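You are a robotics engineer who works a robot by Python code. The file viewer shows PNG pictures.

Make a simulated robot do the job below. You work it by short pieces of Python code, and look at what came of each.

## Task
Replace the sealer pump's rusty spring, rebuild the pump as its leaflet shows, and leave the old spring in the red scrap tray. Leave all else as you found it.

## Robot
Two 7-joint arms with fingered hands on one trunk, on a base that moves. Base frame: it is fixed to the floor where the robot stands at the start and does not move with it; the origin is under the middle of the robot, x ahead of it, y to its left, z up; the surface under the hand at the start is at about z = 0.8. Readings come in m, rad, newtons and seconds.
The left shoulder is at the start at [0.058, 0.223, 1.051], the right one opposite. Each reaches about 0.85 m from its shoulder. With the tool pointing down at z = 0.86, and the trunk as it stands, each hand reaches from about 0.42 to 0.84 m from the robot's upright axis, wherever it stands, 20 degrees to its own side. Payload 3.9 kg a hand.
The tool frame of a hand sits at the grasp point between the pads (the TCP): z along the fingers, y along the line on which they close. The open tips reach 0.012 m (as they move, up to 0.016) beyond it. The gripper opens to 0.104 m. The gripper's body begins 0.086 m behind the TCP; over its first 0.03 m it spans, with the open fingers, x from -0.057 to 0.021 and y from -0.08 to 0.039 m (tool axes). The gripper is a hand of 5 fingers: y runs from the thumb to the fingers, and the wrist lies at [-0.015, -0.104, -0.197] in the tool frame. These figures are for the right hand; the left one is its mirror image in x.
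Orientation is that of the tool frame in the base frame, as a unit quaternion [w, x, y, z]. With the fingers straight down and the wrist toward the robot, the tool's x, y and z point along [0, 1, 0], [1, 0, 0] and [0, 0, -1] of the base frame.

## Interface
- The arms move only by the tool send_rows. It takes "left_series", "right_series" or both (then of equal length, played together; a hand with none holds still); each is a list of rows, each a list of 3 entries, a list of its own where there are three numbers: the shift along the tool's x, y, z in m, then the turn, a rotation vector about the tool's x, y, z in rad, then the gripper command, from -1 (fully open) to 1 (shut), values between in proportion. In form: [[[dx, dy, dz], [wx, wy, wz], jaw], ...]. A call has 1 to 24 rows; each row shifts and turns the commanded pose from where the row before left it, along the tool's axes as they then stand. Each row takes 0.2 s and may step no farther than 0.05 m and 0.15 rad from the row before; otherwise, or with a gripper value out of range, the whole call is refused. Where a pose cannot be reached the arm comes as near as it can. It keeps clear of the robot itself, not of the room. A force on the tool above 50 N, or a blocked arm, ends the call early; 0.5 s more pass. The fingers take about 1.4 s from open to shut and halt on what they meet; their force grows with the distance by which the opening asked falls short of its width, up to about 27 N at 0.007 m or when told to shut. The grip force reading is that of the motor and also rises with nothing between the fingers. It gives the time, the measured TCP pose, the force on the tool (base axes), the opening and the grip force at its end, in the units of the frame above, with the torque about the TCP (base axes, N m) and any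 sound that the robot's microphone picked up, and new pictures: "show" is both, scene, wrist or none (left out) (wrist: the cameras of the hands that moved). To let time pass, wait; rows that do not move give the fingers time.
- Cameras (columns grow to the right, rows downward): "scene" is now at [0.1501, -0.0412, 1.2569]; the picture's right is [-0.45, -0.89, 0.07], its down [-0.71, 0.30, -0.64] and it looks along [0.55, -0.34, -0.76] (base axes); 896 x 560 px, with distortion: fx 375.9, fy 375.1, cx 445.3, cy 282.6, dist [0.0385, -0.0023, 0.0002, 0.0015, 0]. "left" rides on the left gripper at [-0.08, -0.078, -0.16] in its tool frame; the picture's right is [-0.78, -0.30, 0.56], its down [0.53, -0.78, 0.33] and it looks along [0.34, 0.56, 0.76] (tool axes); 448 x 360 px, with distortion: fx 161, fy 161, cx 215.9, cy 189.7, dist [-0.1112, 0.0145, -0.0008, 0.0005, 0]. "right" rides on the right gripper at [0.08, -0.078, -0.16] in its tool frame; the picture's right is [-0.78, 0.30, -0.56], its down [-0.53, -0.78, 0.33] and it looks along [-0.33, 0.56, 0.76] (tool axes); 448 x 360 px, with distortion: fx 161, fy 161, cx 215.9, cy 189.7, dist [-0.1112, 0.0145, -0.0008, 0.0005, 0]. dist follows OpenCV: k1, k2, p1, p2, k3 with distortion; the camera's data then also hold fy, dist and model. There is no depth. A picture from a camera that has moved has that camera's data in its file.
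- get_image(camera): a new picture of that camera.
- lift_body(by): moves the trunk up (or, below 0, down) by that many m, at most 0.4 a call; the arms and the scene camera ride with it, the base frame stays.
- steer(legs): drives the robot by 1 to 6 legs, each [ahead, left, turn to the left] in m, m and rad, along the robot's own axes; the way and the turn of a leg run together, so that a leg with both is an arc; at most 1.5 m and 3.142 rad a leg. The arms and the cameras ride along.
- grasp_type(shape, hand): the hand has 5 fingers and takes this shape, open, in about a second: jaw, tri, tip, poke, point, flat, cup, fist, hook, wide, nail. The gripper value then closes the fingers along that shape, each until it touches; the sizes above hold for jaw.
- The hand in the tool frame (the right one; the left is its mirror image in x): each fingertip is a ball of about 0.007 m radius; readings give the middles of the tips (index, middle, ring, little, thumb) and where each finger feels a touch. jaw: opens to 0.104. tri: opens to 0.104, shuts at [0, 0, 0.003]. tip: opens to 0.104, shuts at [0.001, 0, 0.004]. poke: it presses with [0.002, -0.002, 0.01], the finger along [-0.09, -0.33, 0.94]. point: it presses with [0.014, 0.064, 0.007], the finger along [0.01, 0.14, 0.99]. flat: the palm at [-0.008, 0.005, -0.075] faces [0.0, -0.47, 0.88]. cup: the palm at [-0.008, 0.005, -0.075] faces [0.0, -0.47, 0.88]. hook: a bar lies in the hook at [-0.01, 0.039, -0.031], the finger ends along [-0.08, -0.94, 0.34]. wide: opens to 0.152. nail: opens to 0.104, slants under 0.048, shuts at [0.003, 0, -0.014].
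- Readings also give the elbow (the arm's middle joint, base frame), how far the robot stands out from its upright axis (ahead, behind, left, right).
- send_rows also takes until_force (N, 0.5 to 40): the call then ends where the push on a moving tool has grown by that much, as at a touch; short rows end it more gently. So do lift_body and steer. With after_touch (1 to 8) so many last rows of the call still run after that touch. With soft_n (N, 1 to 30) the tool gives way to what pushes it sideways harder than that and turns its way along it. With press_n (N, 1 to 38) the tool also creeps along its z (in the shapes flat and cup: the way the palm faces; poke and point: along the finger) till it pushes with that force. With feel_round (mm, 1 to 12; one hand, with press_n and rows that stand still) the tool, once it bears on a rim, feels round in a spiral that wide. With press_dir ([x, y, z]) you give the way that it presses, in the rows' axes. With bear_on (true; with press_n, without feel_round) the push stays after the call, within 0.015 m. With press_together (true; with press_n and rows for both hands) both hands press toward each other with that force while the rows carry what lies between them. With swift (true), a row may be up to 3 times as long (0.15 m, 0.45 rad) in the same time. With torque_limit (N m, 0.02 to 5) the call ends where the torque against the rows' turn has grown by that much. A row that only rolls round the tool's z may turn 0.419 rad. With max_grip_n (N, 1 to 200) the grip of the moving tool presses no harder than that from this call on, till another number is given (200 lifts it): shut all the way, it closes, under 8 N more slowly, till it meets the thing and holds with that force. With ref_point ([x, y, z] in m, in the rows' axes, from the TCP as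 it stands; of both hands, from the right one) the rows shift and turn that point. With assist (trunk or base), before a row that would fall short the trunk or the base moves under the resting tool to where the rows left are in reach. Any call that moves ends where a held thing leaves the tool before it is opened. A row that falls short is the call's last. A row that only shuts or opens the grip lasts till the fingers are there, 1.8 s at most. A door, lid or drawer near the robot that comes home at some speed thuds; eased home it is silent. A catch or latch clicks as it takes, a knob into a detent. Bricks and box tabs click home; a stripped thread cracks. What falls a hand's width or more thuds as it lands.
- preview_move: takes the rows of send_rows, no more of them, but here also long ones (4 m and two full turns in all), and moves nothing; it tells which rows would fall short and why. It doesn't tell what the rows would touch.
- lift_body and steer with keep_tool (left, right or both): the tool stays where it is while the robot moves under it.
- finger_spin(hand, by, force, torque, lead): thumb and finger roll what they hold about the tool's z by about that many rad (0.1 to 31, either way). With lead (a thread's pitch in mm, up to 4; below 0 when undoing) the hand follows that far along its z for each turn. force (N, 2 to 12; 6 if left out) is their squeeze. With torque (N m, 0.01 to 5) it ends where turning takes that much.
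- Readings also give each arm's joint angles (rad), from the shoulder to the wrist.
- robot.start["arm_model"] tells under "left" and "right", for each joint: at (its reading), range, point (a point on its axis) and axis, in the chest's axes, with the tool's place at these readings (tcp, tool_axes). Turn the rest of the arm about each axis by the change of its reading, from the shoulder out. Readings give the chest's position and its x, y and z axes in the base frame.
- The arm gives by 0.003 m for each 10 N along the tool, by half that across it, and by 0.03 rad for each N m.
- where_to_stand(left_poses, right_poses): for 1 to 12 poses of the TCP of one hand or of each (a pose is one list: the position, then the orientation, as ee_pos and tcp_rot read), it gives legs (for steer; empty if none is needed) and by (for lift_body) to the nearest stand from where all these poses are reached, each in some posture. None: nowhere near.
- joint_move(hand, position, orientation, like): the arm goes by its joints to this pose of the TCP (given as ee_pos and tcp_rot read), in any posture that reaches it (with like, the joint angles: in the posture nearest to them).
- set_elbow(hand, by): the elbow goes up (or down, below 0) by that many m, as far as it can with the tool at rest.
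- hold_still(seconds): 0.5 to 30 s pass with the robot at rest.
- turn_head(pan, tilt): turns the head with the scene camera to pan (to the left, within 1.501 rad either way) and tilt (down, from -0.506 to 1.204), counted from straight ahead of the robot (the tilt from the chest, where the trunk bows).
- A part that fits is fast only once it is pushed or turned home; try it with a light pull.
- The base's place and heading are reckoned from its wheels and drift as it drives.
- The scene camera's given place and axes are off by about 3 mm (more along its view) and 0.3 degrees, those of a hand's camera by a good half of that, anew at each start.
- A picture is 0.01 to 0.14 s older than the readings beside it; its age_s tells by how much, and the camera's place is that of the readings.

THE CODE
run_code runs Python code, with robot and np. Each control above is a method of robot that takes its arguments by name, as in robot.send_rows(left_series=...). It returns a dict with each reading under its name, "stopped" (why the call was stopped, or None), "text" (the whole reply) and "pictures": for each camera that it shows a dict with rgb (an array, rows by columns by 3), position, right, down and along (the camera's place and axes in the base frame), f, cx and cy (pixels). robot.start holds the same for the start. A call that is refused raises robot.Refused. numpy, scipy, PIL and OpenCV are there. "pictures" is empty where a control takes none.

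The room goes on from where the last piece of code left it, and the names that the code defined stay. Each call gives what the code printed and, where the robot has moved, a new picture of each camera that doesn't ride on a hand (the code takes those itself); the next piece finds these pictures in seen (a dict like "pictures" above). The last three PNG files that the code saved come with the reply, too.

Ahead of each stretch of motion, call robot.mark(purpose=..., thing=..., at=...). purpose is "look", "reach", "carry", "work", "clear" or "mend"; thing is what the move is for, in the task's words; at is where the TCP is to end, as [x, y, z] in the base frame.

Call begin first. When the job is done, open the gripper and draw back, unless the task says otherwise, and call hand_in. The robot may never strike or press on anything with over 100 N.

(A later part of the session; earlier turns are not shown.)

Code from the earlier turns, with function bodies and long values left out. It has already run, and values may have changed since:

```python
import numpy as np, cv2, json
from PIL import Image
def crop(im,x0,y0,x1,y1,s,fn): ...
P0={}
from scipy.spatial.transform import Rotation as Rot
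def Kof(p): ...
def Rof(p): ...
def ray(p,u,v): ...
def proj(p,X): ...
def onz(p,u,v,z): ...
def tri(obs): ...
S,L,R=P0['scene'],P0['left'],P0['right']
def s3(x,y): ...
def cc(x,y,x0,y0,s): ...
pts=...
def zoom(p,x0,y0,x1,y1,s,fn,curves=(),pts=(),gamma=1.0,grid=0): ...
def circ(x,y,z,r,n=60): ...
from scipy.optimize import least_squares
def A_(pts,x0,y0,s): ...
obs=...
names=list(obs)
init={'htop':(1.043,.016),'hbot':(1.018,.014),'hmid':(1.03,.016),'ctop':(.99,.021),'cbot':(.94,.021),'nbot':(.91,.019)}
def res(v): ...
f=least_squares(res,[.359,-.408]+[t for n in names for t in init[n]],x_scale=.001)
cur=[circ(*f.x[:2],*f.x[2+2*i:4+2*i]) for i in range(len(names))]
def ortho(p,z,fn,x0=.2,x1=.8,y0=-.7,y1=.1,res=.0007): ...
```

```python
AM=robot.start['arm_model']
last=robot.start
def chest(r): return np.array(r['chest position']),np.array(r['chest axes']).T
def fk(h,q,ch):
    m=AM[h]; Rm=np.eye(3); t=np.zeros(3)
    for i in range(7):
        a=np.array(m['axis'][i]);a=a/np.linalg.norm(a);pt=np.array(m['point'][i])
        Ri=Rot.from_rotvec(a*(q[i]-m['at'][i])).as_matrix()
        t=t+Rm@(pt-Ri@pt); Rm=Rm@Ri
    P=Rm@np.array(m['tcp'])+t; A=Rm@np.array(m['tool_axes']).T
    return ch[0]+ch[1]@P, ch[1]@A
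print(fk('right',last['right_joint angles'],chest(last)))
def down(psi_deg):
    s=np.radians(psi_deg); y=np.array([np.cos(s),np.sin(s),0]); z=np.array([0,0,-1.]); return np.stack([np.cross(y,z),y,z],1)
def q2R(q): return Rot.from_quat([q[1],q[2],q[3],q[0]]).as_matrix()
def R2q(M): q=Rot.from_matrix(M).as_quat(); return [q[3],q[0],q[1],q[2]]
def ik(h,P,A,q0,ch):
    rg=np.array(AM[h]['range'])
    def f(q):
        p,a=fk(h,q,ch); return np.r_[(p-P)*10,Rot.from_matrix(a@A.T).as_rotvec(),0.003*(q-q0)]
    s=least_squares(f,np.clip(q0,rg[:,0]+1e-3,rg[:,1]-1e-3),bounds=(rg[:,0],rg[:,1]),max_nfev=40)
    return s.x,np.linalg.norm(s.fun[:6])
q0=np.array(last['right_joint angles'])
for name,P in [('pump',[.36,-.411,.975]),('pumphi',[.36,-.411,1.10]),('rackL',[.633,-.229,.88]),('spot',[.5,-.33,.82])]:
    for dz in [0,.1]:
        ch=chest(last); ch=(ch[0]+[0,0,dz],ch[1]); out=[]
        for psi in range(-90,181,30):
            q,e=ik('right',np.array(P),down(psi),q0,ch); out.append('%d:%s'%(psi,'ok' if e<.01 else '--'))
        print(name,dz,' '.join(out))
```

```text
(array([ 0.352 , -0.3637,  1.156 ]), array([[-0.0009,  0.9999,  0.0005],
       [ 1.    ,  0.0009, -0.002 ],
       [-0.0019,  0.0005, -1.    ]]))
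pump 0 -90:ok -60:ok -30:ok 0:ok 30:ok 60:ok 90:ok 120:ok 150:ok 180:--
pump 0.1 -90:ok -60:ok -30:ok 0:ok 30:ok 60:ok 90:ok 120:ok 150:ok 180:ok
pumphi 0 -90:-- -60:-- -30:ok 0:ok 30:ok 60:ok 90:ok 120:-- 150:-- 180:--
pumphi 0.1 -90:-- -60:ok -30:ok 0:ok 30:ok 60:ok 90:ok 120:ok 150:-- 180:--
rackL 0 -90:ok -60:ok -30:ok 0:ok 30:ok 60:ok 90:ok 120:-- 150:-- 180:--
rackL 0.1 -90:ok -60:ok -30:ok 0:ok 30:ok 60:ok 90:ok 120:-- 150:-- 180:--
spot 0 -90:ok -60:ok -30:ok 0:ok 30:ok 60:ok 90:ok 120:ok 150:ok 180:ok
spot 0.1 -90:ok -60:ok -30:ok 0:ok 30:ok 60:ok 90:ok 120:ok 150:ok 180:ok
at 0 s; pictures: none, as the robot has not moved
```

```python
from scipy.spatial.transform import Slerp
from scipy.interpolate import PchipInterpolator
st={'r':robot.start,'jaw':-1.0}
LOG=[]
def pose(r=None):
    r=r or st['r']; return np.array(r['right_ee_pos']),q2R(r['right_tcp_rot'])
def yaw(A): return np.degrees(np.arctan2(A[1,1],A[0,1]))
def rep(r):
    st['r']=r; LOG.append(r); P,A=pose(r)
    print('t',r['clock'],'stop',r['stopped'],'P',P,'yaw %.1f'%yaw(A),'z',A[:,2],'F',r['right_wrist_force'],'T',r['right_torque'],'w',r['right_gripper_width'],'g',r['right_grasp_force'])
    for l in r['text'].split('\n'):
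        k=l.split(':')[0]
        if k.startswith('left') or k in('clock','right_ee_pos','right_tcp_rot','right_wrist_force','right_torque','right_gripper_width','right_grasp_force','right_shape','right_fingertips','right_joint angles','right_elbow','trunk travel left (down, up)','robot x, y, heading','stands out','chest position','chest axes','head pan, tilt'): continue
        print('   ',l)
    return r
def torows(P,A,poses):
    rows=[]
    for p,a,j in poses:
        rows.append([list(map(float,A.T@(p-P))),list(map(float,Rot.from_matrix(A.T@a).as_rotvec())),float(j)]); P,A=p,a
    return rows
def path(wps,start=None,step=.035,astep=.12,jaw0=None,ease=True,nmin=1):
    # wps: list of (xyz, yaw_deg, jaw); smooth path through them, tool straight down
    P,A=start or pose(); j0=st['jaw'] if jaw0 is None else jaw0
    K=np.array([[*P,yaw(A),j0]]+[[*w[0],w[1],w[2]] for w in wps],float)
    seg=np.maximum(np.maximum(np.linalg.norm(np.diff(K[:,:3],axis=0),axis=1)/step,np.abs(np.radians(np.diff(K[:,3])))/astep),1e-3)
    s=np.r_[0,np.cumsum(seg)]
    f=PchipInterpolator(s,K) if len(K)>2 else (lambda t:np.array([np.interp(t,s,K[:,i]) for i in range(5)]).T)
    tilt=Rot.from_matrix(A@down(yaw(A)).T).as_rotvec()
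    n=max(nmin,int(np.ceil(s[-1])))
    while True:
        u=np.arange(1,n+1)/n
        if ease and n>3: u=.6*u+.4*(.5-.5*np.cos(np.pi*u))
        V=f(u*s[-1])
        poses=[(v[:3],Rot.from_rotvec(tilt*(1-uu)).as_matrix()@down(v[3]),np.clip(v[4],-1,1)) for v,uu in zip(V,u)]
        rows=torows(P,A,poses)
        if max(np.linalg.norm(r[0]) for r in rows)<.049 and max(np.linalg.norm(r[1]) for r in rows)<.147: return rows
        n+=1
def send(rows,**kw):
    for i in range(0,len(rows),24):
        r=rep(robot.send_rows(right_series=rows[i:i+24],**kw)); st['jaw']=rows[i:i+24][-1][2]
        if r['stopped']: break
    return r
def jw(w): return 1-2*w/.104
def snap(c='right'): return robot.get_image(camera=c)['pictures'][c]
AX=np.array([.360,-.411])
rows=path([([*AX,1.085],55,jw(.065))])
print(len(rows),robot.preview_move(right_series=rows)['text'])
robot.mark(purpose='reach',thing='pump head',at=[*AX,1.036])
r=rep(robot.grasp_type(shape='tri',hand='right')); print(r['right_fingertips'])
r=send(path([([*AX,1.085],55,jw(.065))])); print(r['right_fingertips'],r['right_joint angles'],r['chest position'])
R1=snap();S1=snap('scene')
zoom(R1,0,0,448,360,3,'a.png',curves=cur)
```

```text
9 every row is in reach
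right fingertips at the last pose, as now bent (base frame): [[0.388, -0.359, 1.084], [0.402, -0.368, 1.083], [0.416, -0.378, 1.087], [0.427, -0.388, 1.106], [0.326, -0.459, 1.085]]
t 0.9 stop None P [ 0.3523 -0.3651  1.1536] yaw -0.2 z [-0.0014  0.0014 -1.    ] F [0.2, -0.5, 0.3] T [-0.01, 0.0, 0.0] w 0.1019 g 0.0
[[0.0093, 0.0577, 0.0028], [-0.009, 0.0592, 0.0037], [-0.0242, -0.0083, -0.0513], [-0.0357, -0.0094, -0.0561], [-0.0001, -0.0585, 0.0024]]
t 4.0 stop None P [ 0.3588 -0.411   1.0871] yaw 55.2 z [ 0.  0. -1.] F [0.6, -0.2, -0.1] T [0.0, 0.02, 0.0] w 0.0665 g 0.1
    right joints allow a turn about the tool's z of: [1.396, -0.524]
[[0.0074, 0.0403, 0.0037], [-0.0094, 0.0398, 0.0043], [-0.0245, -0.0068, -0.0552], [-0.0358, -0.0078, -0.0617], [0.0002, -0.0403, 0.0029]] [1.943, 1.475, -0.977, 1.71, 2.122, -1.799, -0.457] [0.0205, -0.004, 1.0573]
at 4 s; pictures: scene, a.png
```

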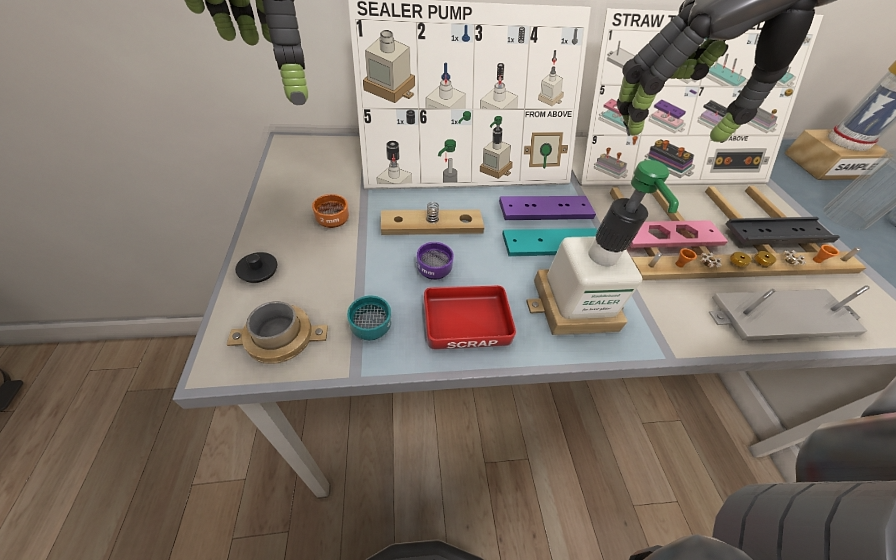

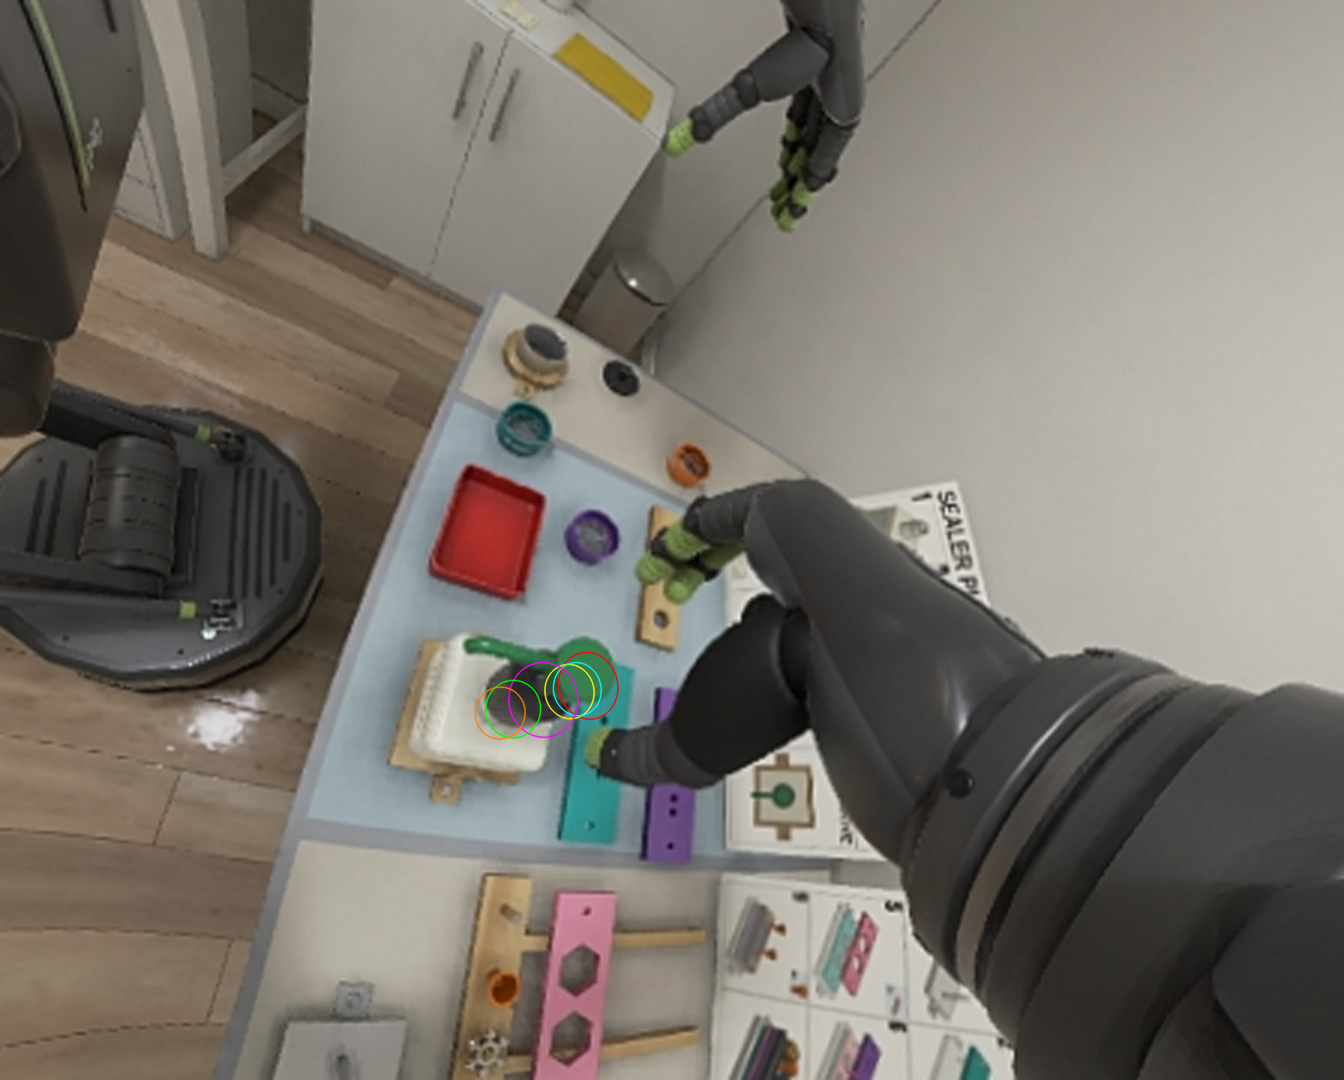

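```python
R0=R
POSE={id(R0):pose(robot.start),id(R1):pose()}
zoom(R1,125,195,245,295,10,'a.png',gamma=.7)
zoom(R0,130,130,240,280,8,'b.png',gamma=.8)
zoom(S1,590,60,780,230,6,'c.png',gamma=.8,pts=[pose()[0]+pose()[1]@np.array(t) for t in st['r']['right_fingertips']])
print(R1['position'],S1['position'],S1['along'],S['along'])
```

```text
[ 0.2494 -0.4275  1.2484] [ 0.15   -0.0415  1.2569] [ 0.5476 -0.3397 -0.7647] [ 0.5475 -0.3399 -0.7647]
at 4 s; pictures: a.png, b.png, c.png
```

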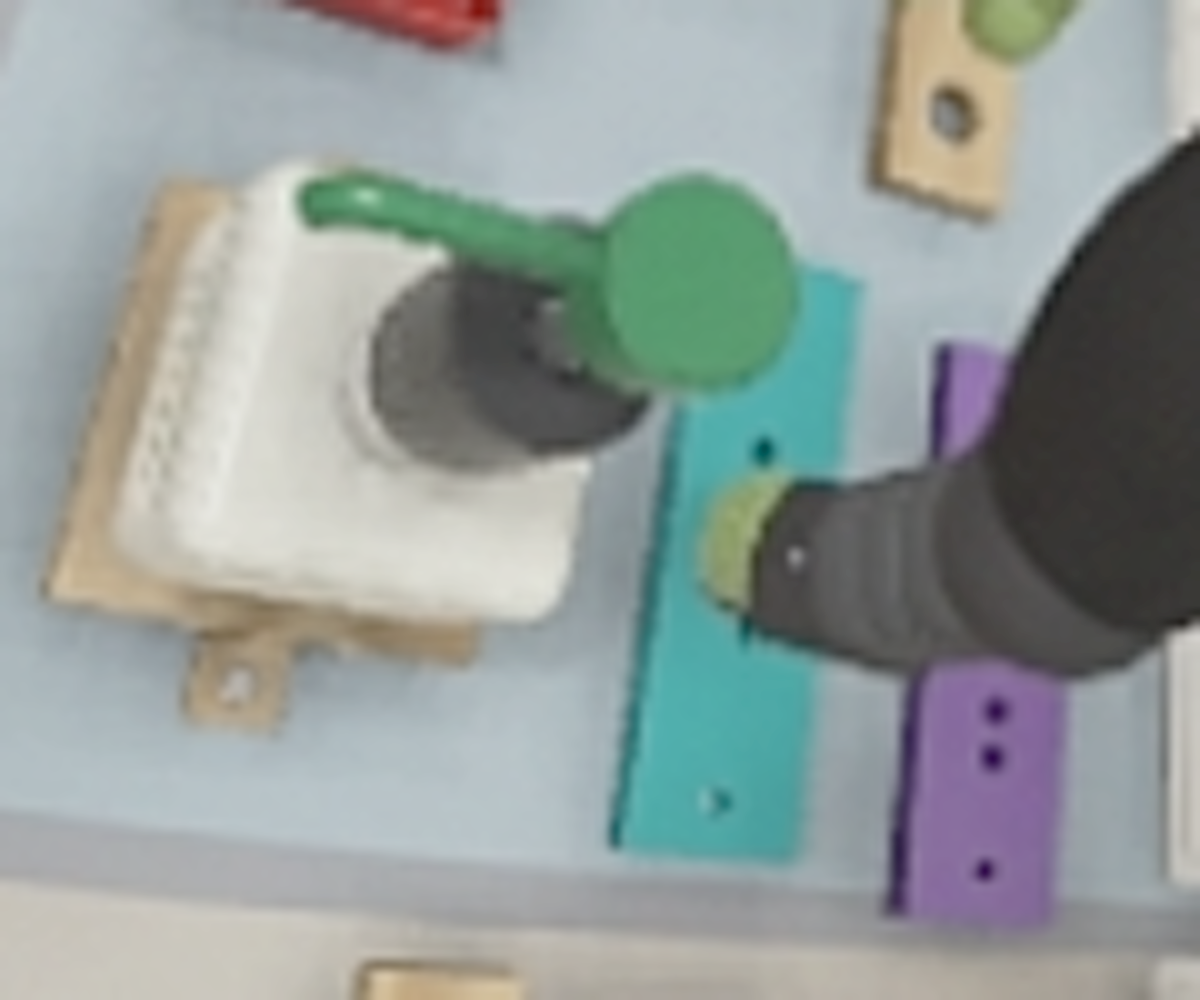

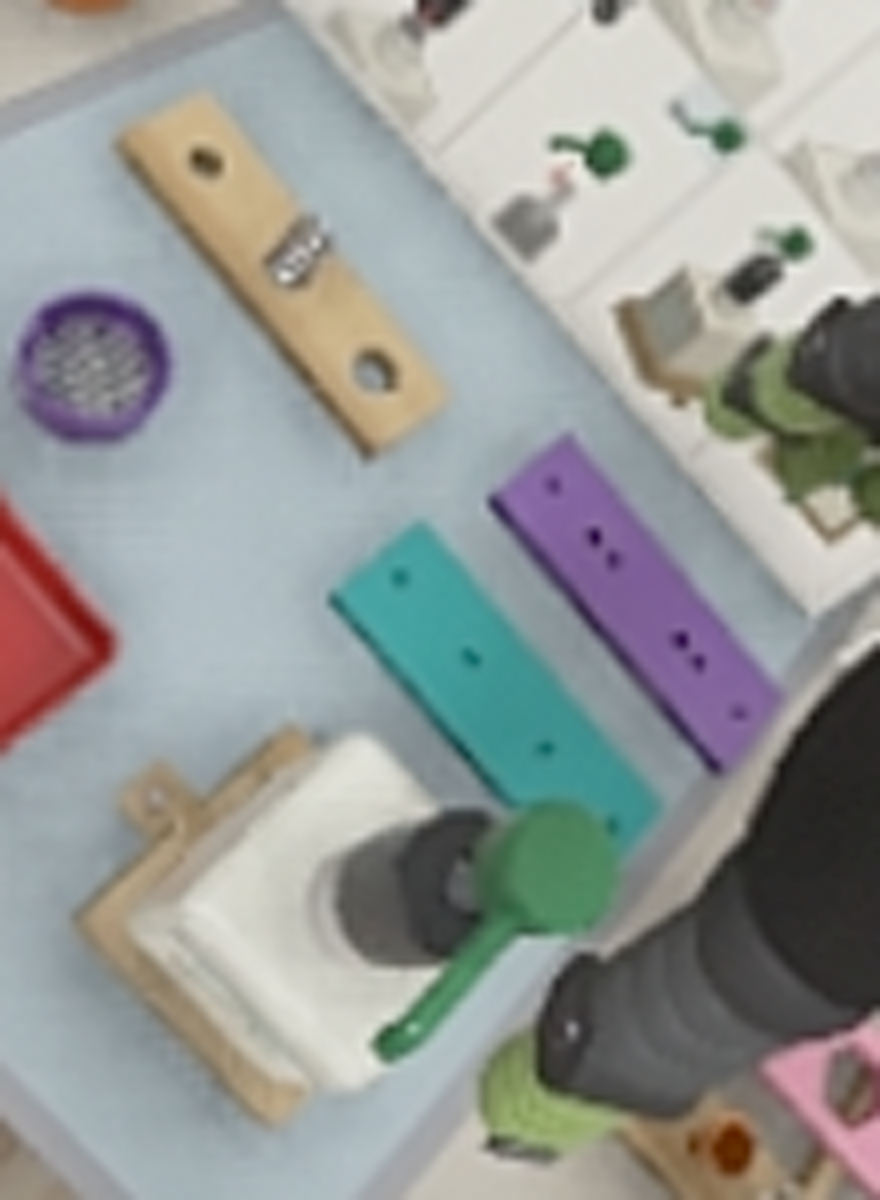

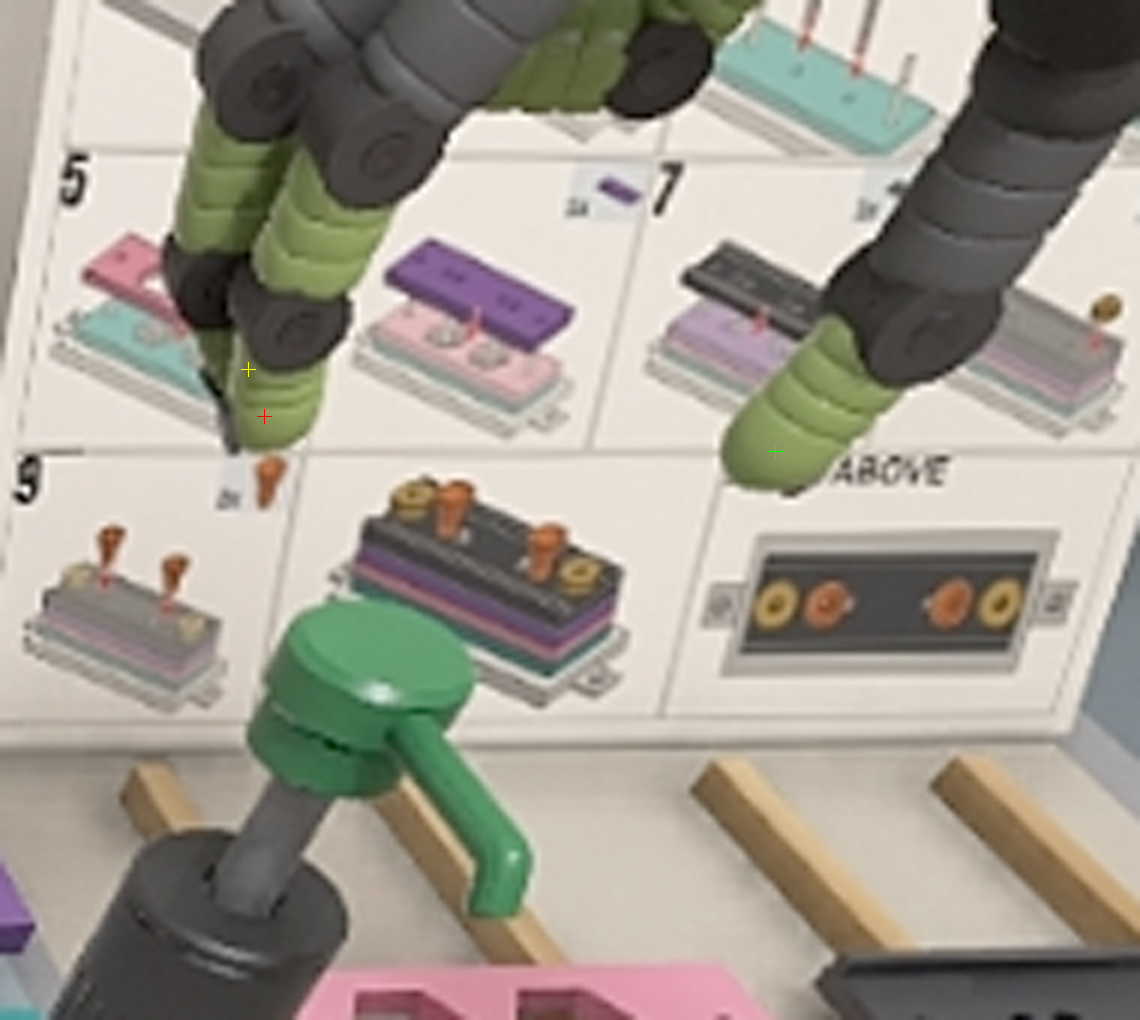

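```python
CAL={'S':np.zeros(6),'R':np.zeros(6),'L':np.zeros(6)}
def kind(p): return p.get('kind') or ('S' if p['f']>300 else 'R')
L['kind']='L'
def cal(p,c=None):
    c=CAL[kind(p)] if c is None else c
    M=Rof(p); U,_,Vt=np.linalg.svd(M); M=U@Vt; M2=M@Rot.from_rotvec(c[3:]).as_matrix()
    q=dict(p); q['position']=p['position']+M@c[:3]; q['right'],q['down'],q['along']=M2.T; return q
a1=lambda x,y:(R1,*cc(x,y,125,195,10)); a0=lambda x,y:(R0,*cc(x,y,130,130,8)); sb=lambda x,y:(S,*cc(x,y,500,140,5))
F={
'holeL':[(S,*cc(231,234,360,180,6)),(L,*s3(908,526)),a0(206,161)],
'holeR':[(S,*cc(636,230,360,180,6)),(L,*s3(1046,492)),a0(376,371),a1(954,114)],
'screwL':[sb(176,823),(L,*s3(1243,695)),a0(155,798)],
'teal1':[sb(74,501),(L,*s3(1172,525)),a0(400,577)],
'teal2':[sb(202,498),(L,*s3(1239,511)),a0(471,657),a1(764,450)],
'teal4':[a0(612,824),a1(716,801)],
'p1':[sb(54,328),(L,*s3(1143,428)),a0(553,485)],
'p2':[sb(136,327),(L,*s3(1185,416)),a0(595,537)],
'p3':[sb(172,327),(L,*s3(1203,411)),a0(614,559)],
'p4':[sb(303,325),(L,*s3(1280,390)),a0(682,639),a1(995,711)],
'p5':[sb(338,325),(L,*s3(1304,383)),a0(699,661),a1(992,757)],
'p6':[sb(418,324),a0(739,712),a1(985,870)],
'headtop':[(S,*cc(712,167,575,150,9)),(R0,*cc(705,399,150,210,14)),a1(702,282)],
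'lid':[(S,255.5,258.5),(L,*s3(717,655)),(R0,*s3(278,335))],
'leafBL':[(S,364,188),(L,*s3(832,464)),(R0,*s3(497,389))],
'leafTL':[(L,*s3(713,187)),(R0,*s3(666,213)),(R1,*s3(958,482))],
'pink':[(S,*cc(1057,454,500,140,5)),(R1,*s3(546,1120))][:1],
}
F.pop('pink');F.pop('lid')
P1,A1=pose(); tips=st['r']['right_fingertips']
KN=[(S1,P1+A1@np.array(tips[0]),cc(268,412,590,60,6),1.0),(S1,P1+A1@np.array(tips[4]),cc(772,449,590,60,6),1.0)]
def bundle(F,KN):
    ks=list(F); X0=np.concatenate([tri(F[k])[0] for k in ks])
    sig={'S':[.002,.002,.004,.004,.004,.004],'R':[.0012,.0012,.002,.0025,.0025,.0025],'L':[.0012,.0012,.002,.0025,.0025,.0025]}
    def res(v):
        C={'S':v[:6],'R':v[6:12],'L':v[12:18]}; out=[C[k]/sig[k] for k in C]; cache={}
        def g(p):
            if id(p) not in cache: cache[id(p)]=cal(p,C[kind(p)])
            return cache[id(p)]
        for i,k in enumerate(ks):
            for p,u,w in F[k]: out.append((proj(g(p),v[18+3*i:21+3*i])[0]-[u,w])/.35)
        for p,X,q,s in KN: out.append((proj(g(p),X)[0]-q)/s)
        return np.concatenate(out)
    f=least_squares(res,np.r_[np.zeros(18),X0],x_scale=.001,loss='soft_l1',f_scale=2)
    CAL.update(S=f.x[:6],R=f.x[6:12],L=f.x[12:18]); print(CAL,np.std(f.fun))
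    XX={}
    for i,k in enumerate(ks):
        XX[k]=f.x[18+3*i:21+3*i]; print(k,XX[k],[np.round(proj(cal(p),XX[k])[0]-[u,w],1).tolist() for p,u,w in F[k]])
    for p,X,q,s in KN: print('kn',proj(cal(p),X)[0]-q)
    return XX
XX=bundle(F,KN)
```

```text
{'S': array([ 0.0006, -0.0003,  0.0018, -0.0019,  0.0021, -0.0026]), 'R': array([-0.0005,  0.0017, -0.0051, -0.0028, -0.0015,  0.0011]), 'L': array([ 0.0003,  0.0006, -0.0008, -0.0013,  0.0012,  0.0008])} 0.45866752747649614
holeL [ 0.6292 -0.2283  0.8145] [[-0.0, 0.0], [0.0, 0.1], [0.1, -0.0]]
holeR [ 0.5853 -0.3402  0.8158] [[-0.0, 0.0], [0.1, 0.1], [-0.1, -0.0], [0.2, 0.1]]
screwL [ 0.379  -0.349   0.8067] [[0.0, 0.1], [0.1, -0.1], [-0.1, -0.2]]
teal1 [ 0.5065 -0.3947  0.8122] [[0.0, -0.1], [-0.1, 0.1], [0.1, 0.2]]
teal2 [ 0.4897 -0.4371  0.8132] [[0.1, -0.1], [-0.2, -0.0], [-0.3, 0.3], [0.1, 0.0]]
teal4 [ 0.4552 -0.5289  0.8126] [[-0.2, 0.2], [0.2, 0.0]]
p1 [ 0.5885 -0.4392  0.8131] [[-0.1, 0.0], [0.1, -0.1], [-0.0, -0.1]]
p2 [ 0.5771 -0.4693  0.8133] [[0.1, 0.0], [-0.0, 0.1], [0.1, -0.1]]
p3 [ 0.5726 -0.4827  0.8126] [[-0.1, 0.0], [0.1, -0.0], [-0.0, -0.0]]
p4 [ 0.5536 -0.5305  0.8136] [[-0.1, 0.0], [0.1, -0.1], [-0.2, 0.2], [0.2, -0.0]]
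p5 [ 0.5486 -0.5434  0.8138] [[-0.1, -0.0], [0.1, 0.1], [-0.1, 0.2], [0.1, 0.1]]
p6 [ 0.5372 -0.5736  0.8137] [[-0.0, -0.0], [0.1, 0.0], [-0.0, -0.0]]
headtop [ 0.3563 -0.4088  1.0435] [[0.1, -0.0], [-0.3, -0.2], [-0.0, 0.1]]
leafBL [ 0.7502 -0.207   0.801 ] [[0.2, 0.1], [-0.3, -0.0], [-0.0, -0.1]]
leafTL [ 0.8886 -0.255   1.0655] [[0.1, 0.1], [0.3, -0.3], [-0.2, 0.0]]
kn [-0.8784 -0.0293]
kn [0.5356 0.0376]
at 4 s; pictures: none, as the robot has not moved
```

```python
obs['htop']+=[(R1,q) for q in A_([(700,174),(775,215),(800,290),(770,365),(700,392),(630,360),(606,280),(635,203)],125,195,10)]
obs['ctop']+=[(R1,q) for q in A_([(460,290),(453,350),(480,420),(550,455),(620,437)],125,195,10)]
obs['cbot']+=[(R1,q) for q in A_([(420,278),(380,325),(372,385),(400,440),(470,471)],125,195,10)]
obs['nbot']+=[(R1,q) for q in A_([(348,385),(365,440),(400,466)],125,195,10)]
ob={k:[(cal(p),q) for p,q in v] for k,v in obs.items()}
def res(v):
    out=[]
    for i,n in enumerate(names):
        z,r=v[2+2*i:4+2*i]
        for p,q in ob[n]:
            X=onz(p,*q,z); out.append((np.hypot(X[0]-v[0],X[1]-v[1])-r)*1000)
    return out
f=least_squares(res,[.356,-.408]+[t for n in names for t in init[n]],x_scale=.001)
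print(f.x[:2],np.std(f.fun))
for i,n in enumerate(names): print(n,f.x[2+2*i:4+2*i])
cur=[circ(*f.x[:2],*f.x[2+2*i:4+2*i]) for i in range(len(names))]
zoom(cal(S),575,150,695,280,9,'a.png',gamma=0.65,curves=cur)
zoom(cal(R1),140,200,220,260,14,'b.png',gamma=0.65,curves=cur)
print(tri([(cal(S),*cc(903,480,575,150,9)),(cal(R0),*cc(435,690,150,210,14)),(cal(R1),*cc(362,200,125,195,10))]))
print(tri([(cal(S),*cc(876,555,575,150,9)),(cal(R0),*cc(400,712,150,210,14)),(cal(R1),*cc(322,203,125,195,10))]))
```

```text
[ 0.3569 -0.4091] 0.8045688935178367
htop [1.0433 0.0157]
hbot [1.022  0.0133]
hmid [1.0319 0.0141]
ctop [0.9887 0.0202]
cbot [0.9377 0.0188]
nbot [0.908  0.0163]
(array([ 0.3096, -0.3915,  1.0382]), [array([-0.5, -0.6]), array([ 0.1, -0.2]), array([-0.8,  0.2])])
(array([ 0.3065, -0.3904,  1.0307]), [array([-0. , -0.7]), array([-0.2, -0.3]), array([-0.6,  0.5])])
at 4 s; pictures: a.png, b.png
```

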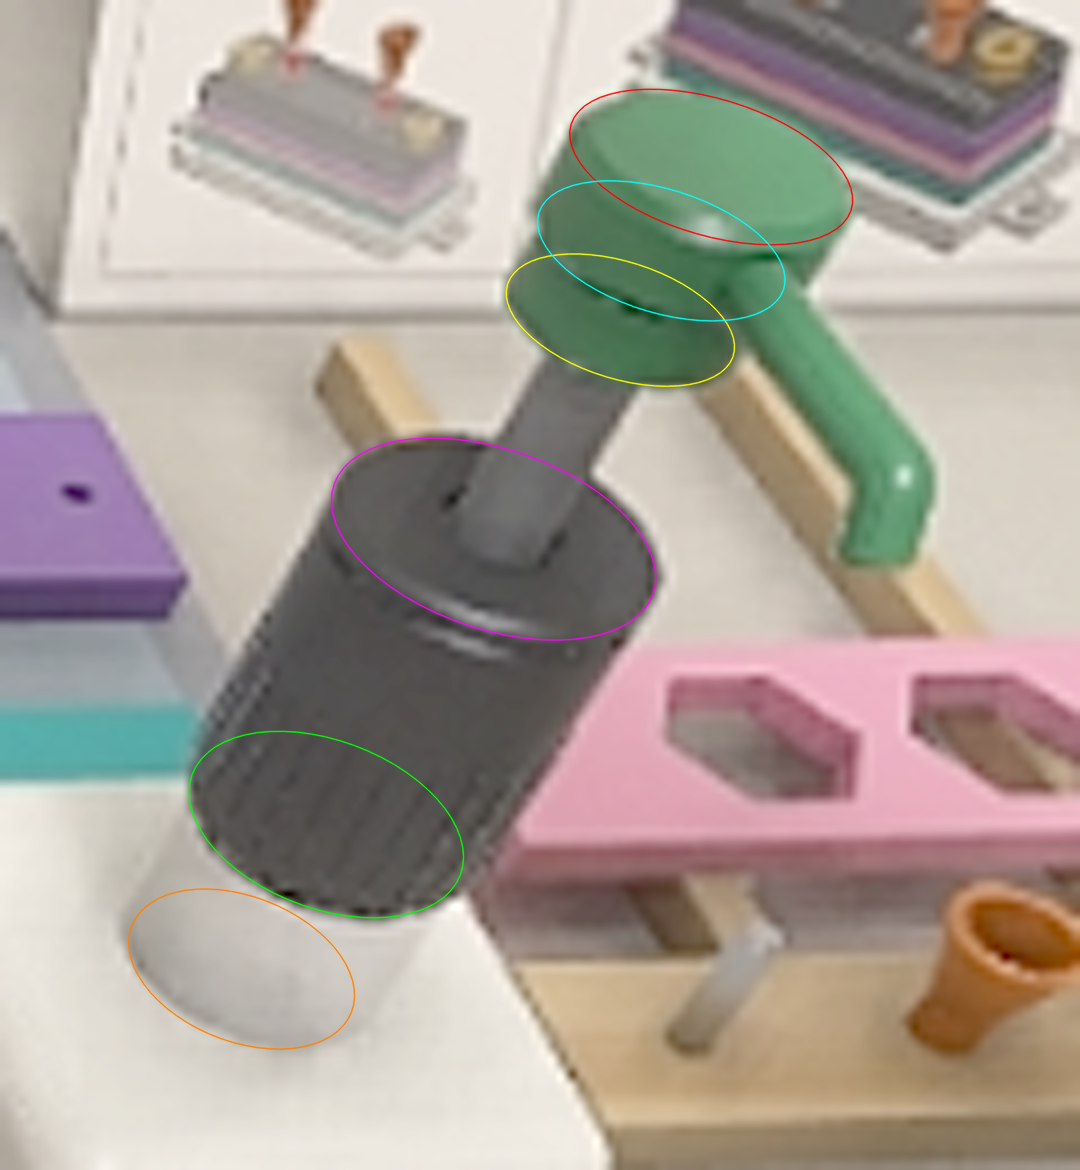

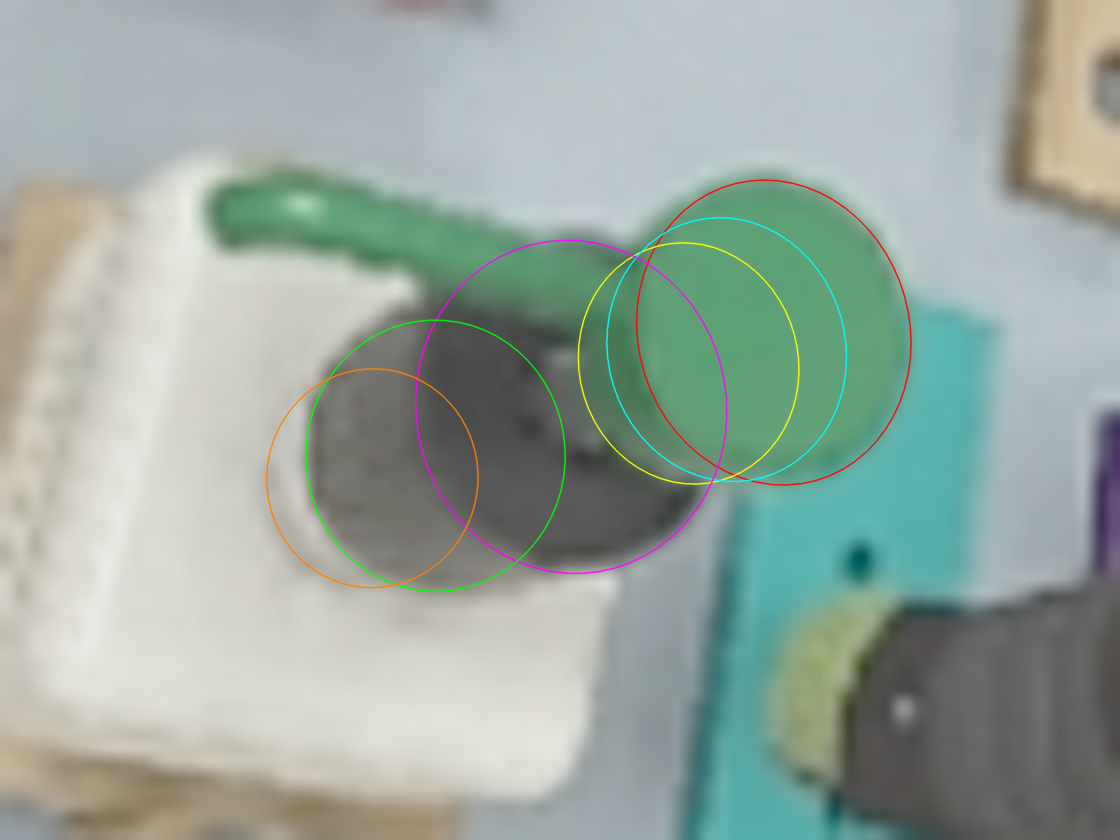

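```python
AX=np.array([.3565,-.409])
def at(xy,z,psi,off=(0,0)):
    A=down(psi); return np.array([xy[0],xy[1],z])-A[:,0]*off[0]-A[:,1]*off[1]
G=at(AX,1.038,55,(-.0005,.0008))
robot.mark(purpose='reach',thing='pump head',at=G.tolist())
r=send(path([(G,55,jw(.052))],step=.015))
R2=snap();S2=snap('scene')
zoom(cal(R2),130,150,270,270,8,'a.png',gamma=.7,curves=cur[:1],pts=[pose()[0]+pose()[1]@np.array(t) for t in r['right_fingertips']])
zoom(cal(S2),590,110,730,240,8,'b.png',gamma=.7,curves=cur[:1],pts=[pose()[0]+pose()[1]@np.array(t) for t in r['right_fingertips']])
print(G,r['right_fingertips'])
```

```text
t 5.3 stop None P [ 0.3559 -0.4086  1.0386] yaw 55.2 z [-0.0025 -0.0013 -1.    ] F [-1.5, 0.2, 1.0] T [0.02, -0.02, -0.01] w 0.0519 g 0.1
    right joints allow a turn about the tool's z of: [1.571, -0.873]
[ 0.3556 -0.4094  1.038 ] [[0.0084, 0.0335, 0.0044], [-0.0087, 0.0333, 0.0035], [-0.0245, -0.0068, -0.0552], [-0.037, -0.0072, -0.061], [-0.0002, -0.0341, 0.0031]]
at 5 s; pictures: scene, a.png, b.png
```

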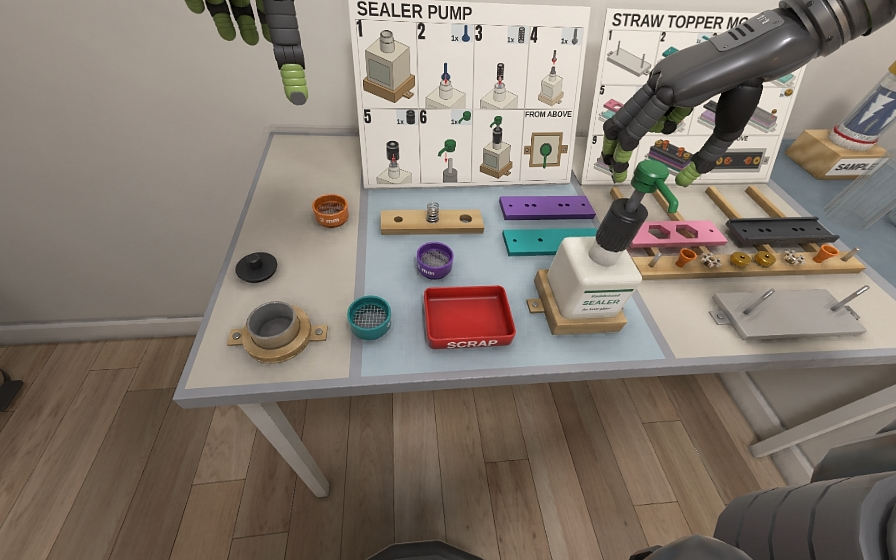

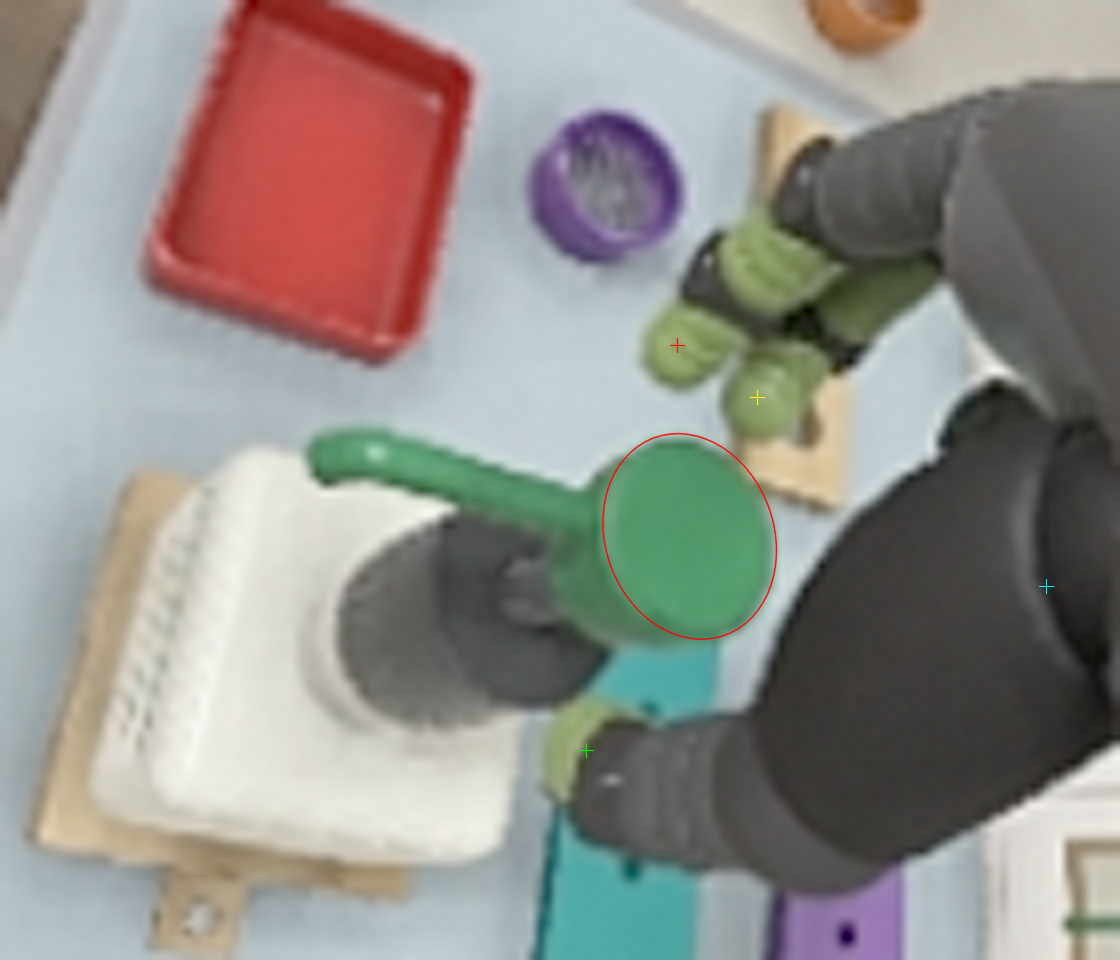

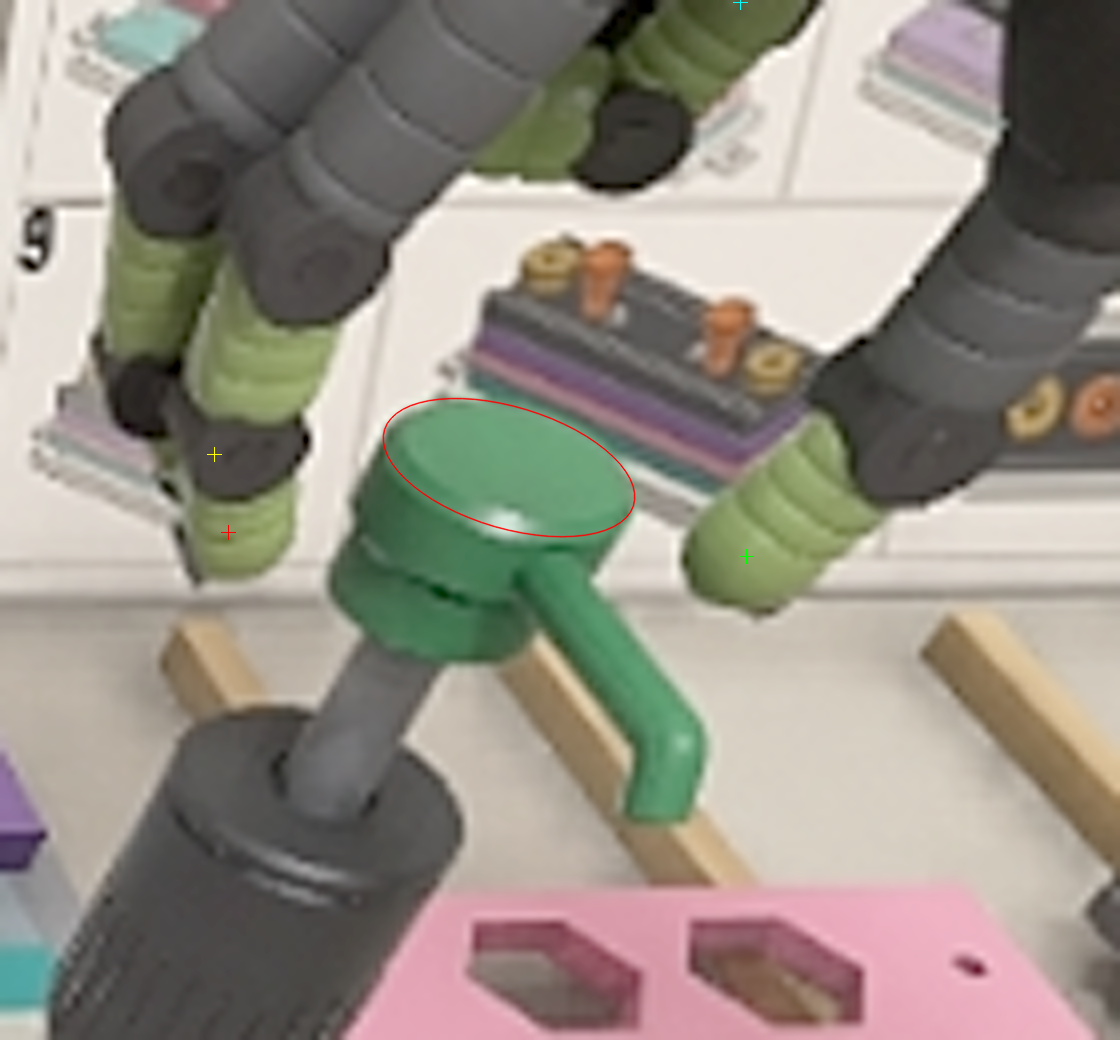

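```python
Z3=[0,0,0]
def still(j,n=1): return [[Z3,Z3,float(j)] for _ in range(n)]
r=send(still(1.0)+still(1.0,2)); print(r['right_fingertips'])
HG=pose(); S3=snap('scene'); R3=snap()
robot.mark(purpose='work',thing='pump head',at=[*G[:2],1.046])
for i in range(2):
    r=send([[[0,0,-.002],Z3,1.0]]*2,until_force=30)
    if r['stopped']: break
R4=snap();S4=snap('scene')
a=zoom(cal(S3),570,130,710,340,4,None,gamma=.7,curves=cur[:1]);b=zoom(cal(S4),570,130,710,340,4,None,gamma=.7,curves=cur[:1])
Image.fromarray(np.hstack([a,b])).save('a.png')
```

```text
t 7.3 stop None P [ 0.3559 -0.4083  1.0389] yaw 55.2 z [-0.0025 -0.0013 -1.    ] F [-0.2, -0.2, -0.6] T [0.0, 0.0, 0.01] w 0.0202 g 27.2
    right_mean force: [0.06, 0.08, 0.15]
    right_touch: [[0.0066, 0.0124, 0.0039], [-0.0067, 0.0137, 0.0032], -, -, [0.0008, -0.0156, 0.0034]]
    right joints allow a turn about the tool's z of: [1.571, -0.873]
[[0.0099, 0.0155, 0.004], [-0.0093, 0.017, 0.0025], [-0.0251, -0.0063, -0.0604], [-0.0362, -0.0081, -0.0674], [-0.0009, -0.0204, 0.0033]]
t 8.1 stop None P [ 0.3564 -0.4091  1.0398] yaw 55.2 z [-0.0044 -0.0007 -1.    ] F [0.3, -0.2, -8.3] T [0.01, -0.01, -0.03] w 0.0201 g 26.6
    right_touch: [[0.0079, 0.0126, 0.0037], [-0.0072, 0.0149, 0.0039], -, -, [0.0001, -0.0157, 0.003]]
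    right joints allow a turn about the tool's z of: [1.571, -0.873]
t 9.1 stop None P [ 0.3571 -0.4071  1.0485] yaw 55.2 z [ 0.0025  0.0013 -1.    ] F [-1.2, 0.6, -0.4] T [-0.01, 0.02, -0.01] w 0.0201 g 27.7
    right_touch: [[0.008, 0.0127, 0.0041], [-0.0069, 0.0137, 0.0039], -, -, [-0.0006, -0.0159, 0.0037]]
    right joints allow a turn about the tool's z of: [1.571, -0.698]
    heard: pop
at 9 s; pictures: scene, a.png
```

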